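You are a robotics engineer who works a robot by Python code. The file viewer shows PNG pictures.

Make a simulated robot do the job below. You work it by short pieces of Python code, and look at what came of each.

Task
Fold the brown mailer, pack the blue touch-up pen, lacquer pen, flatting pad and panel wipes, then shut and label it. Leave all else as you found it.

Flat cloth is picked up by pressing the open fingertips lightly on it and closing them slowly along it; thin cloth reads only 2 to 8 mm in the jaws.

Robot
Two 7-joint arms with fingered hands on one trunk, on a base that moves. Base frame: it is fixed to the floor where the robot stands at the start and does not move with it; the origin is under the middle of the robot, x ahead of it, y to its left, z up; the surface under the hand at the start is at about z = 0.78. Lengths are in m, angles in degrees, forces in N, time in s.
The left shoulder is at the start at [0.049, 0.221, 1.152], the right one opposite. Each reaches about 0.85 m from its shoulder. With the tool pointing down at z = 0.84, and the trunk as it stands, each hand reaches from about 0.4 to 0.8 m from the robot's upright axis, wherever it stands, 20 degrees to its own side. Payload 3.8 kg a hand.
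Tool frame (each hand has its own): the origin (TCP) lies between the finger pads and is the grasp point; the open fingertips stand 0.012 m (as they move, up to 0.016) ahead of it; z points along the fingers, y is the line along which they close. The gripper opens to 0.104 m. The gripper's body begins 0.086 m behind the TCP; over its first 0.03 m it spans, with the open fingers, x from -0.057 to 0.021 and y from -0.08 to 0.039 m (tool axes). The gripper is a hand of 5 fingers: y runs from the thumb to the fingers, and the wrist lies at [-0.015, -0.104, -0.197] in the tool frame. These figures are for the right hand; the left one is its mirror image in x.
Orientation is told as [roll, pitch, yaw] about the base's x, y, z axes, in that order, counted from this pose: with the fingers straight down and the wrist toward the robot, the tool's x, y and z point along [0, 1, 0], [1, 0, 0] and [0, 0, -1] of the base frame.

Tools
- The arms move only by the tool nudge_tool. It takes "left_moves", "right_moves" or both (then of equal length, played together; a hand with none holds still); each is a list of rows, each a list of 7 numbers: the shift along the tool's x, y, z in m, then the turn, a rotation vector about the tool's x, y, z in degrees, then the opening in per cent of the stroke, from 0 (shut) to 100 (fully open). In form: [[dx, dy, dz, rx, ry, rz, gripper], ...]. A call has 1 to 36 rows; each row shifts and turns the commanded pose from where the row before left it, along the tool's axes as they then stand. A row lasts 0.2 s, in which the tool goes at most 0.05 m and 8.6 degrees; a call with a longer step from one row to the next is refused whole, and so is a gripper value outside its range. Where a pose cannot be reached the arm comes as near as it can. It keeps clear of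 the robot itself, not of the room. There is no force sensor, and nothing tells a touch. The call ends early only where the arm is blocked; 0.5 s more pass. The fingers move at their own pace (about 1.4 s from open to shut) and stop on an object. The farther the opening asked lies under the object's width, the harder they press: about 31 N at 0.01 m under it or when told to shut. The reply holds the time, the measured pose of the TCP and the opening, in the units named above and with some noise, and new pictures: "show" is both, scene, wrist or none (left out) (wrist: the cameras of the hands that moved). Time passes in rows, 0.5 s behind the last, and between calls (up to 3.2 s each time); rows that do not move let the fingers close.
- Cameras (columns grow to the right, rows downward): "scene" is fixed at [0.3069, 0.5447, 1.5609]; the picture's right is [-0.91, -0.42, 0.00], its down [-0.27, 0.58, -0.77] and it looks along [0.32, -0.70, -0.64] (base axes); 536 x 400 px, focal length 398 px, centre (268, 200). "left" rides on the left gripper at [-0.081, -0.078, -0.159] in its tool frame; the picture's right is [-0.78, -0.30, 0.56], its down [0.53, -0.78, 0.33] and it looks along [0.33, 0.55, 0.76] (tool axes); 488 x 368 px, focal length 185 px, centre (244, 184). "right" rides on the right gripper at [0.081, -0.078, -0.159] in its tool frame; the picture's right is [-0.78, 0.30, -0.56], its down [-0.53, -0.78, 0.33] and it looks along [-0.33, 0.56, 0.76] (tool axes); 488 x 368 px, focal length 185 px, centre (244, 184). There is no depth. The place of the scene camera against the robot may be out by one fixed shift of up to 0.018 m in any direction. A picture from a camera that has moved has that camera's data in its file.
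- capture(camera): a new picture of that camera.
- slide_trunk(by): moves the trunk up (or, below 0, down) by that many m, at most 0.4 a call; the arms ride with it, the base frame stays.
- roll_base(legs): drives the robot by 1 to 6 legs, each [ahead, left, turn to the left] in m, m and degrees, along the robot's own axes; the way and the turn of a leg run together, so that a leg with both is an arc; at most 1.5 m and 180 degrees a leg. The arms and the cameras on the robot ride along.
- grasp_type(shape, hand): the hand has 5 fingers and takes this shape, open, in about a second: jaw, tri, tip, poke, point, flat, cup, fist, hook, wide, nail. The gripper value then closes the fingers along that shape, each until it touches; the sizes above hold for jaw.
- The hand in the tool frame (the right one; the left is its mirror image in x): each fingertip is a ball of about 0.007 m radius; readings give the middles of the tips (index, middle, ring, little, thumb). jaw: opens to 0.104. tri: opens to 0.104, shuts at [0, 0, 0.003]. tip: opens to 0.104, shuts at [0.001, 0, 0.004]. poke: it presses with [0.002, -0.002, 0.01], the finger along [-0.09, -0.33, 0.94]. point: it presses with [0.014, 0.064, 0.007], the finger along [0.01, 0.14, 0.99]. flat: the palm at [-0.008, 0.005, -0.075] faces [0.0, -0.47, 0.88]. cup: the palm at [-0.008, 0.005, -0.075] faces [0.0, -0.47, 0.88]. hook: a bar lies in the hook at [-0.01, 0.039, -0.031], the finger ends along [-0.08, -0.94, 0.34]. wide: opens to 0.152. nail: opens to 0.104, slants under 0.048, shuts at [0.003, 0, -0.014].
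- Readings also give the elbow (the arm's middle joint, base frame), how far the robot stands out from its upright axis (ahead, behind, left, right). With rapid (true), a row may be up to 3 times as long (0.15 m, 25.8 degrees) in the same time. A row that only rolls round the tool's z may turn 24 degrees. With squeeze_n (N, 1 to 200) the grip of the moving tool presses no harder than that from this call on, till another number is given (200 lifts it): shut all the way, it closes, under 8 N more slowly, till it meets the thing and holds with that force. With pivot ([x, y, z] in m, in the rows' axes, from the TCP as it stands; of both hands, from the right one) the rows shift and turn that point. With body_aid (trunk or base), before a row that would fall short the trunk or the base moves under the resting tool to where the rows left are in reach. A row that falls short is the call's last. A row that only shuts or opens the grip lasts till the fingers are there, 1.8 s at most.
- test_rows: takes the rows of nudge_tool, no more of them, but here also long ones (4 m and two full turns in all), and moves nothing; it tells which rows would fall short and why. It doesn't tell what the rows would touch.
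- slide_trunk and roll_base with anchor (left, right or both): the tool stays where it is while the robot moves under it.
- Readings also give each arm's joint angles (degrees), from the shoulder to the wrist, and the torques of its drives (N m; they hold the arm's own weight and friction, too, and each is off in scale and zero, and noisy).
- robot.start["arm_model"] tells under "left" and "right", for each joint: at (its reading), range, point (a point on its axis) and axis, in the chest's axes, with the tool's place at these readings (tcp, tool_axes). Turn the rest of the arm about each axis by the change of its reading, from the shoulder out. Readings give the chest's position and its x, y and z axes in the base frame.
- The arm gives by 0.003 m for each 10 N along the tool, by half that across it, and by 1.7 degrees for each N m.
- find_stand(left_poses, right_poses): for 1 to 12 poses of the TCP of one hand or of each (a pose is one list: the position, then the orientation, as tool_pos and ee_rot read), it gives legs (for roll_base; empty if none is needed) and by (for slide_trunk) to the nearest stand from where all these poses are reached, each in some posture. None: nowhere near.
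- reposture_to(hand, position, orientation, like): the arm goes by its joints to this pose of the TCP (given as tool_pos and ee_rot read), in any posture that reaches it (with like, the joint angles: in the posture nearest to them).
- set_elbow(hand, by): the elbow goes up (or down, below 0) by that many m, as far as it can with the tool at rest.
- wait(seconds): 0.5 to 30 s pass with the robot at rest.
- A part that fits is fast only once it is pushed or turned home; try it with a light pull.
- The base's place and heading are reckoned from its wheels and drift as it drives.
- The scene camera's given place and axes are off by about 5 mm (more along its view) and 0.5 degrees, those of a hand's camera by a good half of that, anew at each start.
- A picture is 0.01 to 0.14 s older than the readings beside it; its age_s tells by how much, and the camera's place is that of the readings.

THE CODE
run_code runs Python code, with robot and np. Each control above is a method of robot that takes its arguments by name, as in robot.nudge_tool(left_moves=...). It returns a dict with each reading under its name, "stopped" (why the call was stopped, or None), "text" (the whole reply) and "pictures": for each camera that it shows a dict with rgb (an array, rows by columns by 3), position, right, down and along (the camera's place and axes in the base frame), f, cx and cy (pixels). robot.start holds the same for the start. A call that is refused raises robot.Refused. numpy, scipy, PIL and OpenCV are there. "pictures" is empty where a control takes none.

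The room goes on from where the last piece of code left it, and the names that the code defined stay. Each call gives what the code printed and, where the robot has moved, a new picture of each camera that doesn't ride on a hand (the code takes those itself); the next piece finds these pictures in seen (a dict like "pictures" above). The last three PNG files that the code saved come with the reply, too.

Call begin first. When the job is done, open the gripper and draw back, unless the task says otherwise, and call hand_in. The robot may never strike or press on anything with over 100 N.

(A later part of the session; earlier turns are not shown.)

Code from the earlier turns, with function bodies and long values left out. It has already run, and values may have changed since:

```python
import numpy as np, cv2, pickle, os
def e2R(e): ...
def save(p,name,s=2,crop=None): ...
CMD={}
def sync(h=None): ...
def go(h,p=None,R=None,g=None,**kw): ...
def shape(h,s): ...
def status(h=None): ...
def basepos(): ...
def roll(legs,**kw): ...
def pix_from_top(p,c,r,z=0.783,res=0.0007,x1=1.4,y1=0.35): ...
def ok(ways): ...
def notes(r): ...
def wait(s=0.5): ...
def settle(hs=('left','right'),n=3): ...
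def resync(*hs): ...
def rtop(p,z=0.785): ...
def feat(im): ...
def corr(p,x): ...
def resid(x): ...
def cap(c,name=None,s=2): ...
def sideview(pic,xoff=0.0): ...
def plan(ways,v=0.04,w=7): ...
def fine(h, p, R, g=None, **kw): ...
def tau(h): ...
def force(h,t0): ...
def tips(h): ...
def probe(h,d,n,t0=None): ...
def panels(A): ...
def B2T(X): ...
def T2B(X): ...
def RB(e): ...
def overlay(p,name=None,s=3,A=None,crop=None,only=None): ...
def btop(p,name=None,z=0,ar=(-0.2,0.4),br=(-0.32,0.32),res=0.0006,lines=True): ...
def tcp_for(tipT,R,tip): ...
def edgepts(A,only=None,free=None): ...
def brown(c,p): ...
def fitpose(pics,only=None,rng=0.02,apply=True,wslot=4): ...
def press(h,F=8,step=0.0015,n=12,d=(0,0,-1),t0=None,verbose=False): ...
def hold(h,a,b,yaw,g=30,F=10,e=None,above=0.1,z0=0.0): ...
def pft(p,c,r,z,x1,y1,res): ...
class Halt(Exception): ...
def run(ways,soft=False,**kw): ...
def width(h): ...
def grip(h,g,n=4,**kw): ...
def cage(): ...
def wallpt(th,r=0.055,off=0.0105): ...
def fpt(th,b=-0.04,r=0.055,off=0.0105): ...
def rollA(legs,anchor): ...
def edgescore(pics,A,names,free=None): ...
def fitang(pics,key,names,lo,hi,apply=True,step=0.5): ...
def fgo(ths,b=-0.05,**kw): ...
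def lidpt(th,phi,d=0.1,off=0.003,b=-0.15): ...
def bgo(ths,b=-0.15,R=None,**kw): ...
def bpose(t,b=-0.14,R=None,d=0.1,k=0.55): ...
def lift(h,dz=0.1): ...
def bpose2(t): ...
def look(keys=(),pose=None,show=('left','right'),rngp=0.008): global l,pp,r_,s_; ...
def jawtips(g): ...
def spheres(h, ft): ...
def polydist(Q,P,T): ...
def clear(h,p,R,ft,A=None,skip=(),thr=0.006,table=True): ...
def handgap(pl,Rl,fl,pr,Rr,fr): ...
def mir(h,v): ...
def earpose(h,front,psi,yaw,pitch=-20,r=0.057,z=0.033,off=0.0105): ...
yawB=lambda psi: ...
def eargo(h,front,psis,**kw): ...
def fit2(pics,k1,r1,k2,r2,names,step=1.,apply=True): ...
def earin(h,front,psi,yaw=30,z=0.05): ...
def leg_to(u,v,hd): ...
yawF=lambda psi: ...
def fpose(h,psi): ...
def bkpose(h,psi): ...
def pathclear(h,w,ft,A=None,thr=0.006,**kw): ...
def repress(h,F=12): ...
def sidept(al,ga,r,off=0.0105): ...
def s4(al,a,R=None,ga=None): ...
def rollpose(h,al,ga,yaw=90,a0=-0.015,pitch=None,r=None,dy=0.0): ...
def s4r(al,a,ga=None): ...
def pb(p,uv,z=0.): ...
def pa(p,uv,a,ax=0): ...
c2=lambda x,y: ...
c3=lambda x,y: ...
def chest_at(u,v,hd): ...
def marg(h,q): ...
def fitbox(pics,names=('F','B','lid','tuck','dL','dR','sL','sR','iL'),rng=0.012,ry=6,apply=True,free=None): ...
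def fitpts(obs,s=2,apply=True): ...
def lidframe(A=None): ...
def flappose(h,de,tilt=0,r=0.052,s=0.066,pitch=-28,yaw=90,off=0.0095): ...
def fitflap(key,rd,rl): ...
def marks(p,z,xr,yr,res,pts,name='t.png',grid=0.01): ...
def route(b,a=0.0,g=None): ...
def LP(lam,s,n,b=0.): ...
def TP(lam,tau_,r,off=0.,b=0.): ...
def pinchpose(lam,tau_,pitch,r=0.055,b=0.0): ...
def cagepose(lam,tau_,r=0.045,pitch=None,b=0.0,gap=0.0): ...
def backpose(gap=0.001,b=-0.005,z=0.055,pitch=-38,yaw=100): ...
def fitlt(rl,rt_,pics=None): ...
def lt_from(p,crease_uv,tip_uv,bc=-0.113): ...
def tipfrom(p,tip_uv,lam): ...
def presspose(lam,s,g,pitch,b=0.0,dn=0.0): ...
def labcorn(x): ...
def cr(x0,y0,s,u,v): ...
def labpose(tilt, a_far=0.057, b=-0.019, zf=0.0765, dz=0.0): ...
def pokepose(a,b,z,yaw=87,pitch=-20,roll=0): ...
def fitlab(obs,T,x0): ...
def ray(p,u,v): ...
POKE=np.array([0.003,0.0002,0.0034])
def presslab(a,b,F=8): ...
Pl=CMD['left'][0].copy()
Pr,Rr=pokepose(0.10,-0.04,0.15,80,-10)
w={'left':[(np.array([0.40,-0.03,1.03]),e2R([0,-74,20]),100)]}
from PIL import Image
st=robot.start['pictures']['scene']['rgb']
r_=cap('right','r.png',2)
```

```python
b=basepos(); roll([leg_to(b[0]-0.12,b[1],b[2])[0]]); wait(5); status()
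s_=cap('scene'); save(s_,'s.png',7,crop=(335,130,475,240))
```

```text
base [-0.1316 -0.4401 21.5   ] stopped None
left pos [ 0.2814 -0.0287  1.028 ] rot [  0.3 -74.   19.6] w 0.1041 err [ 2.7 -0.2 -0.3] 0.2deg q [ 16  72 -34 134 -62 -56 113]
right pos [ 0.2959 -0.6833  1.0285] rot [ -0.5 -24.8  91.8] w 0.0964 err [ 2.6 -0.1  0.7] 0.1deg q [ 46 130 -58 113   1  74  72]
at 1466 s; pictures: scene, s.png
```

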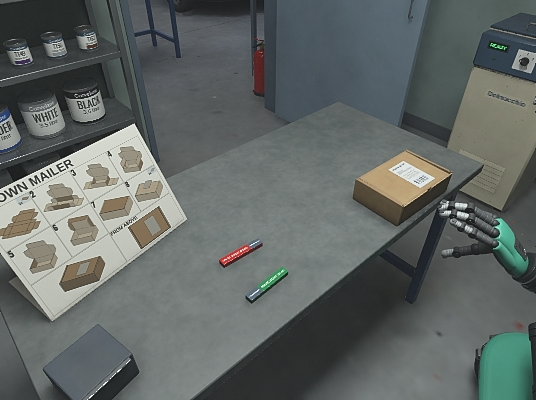

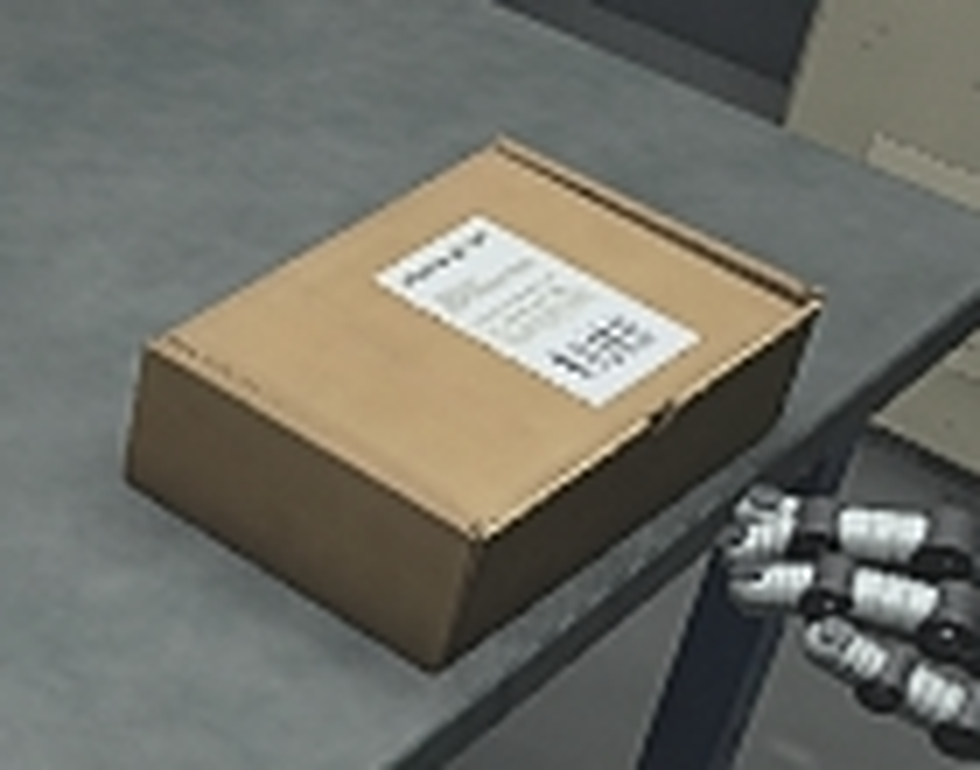

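Request:
hand_in()

```text
Handed in.
```

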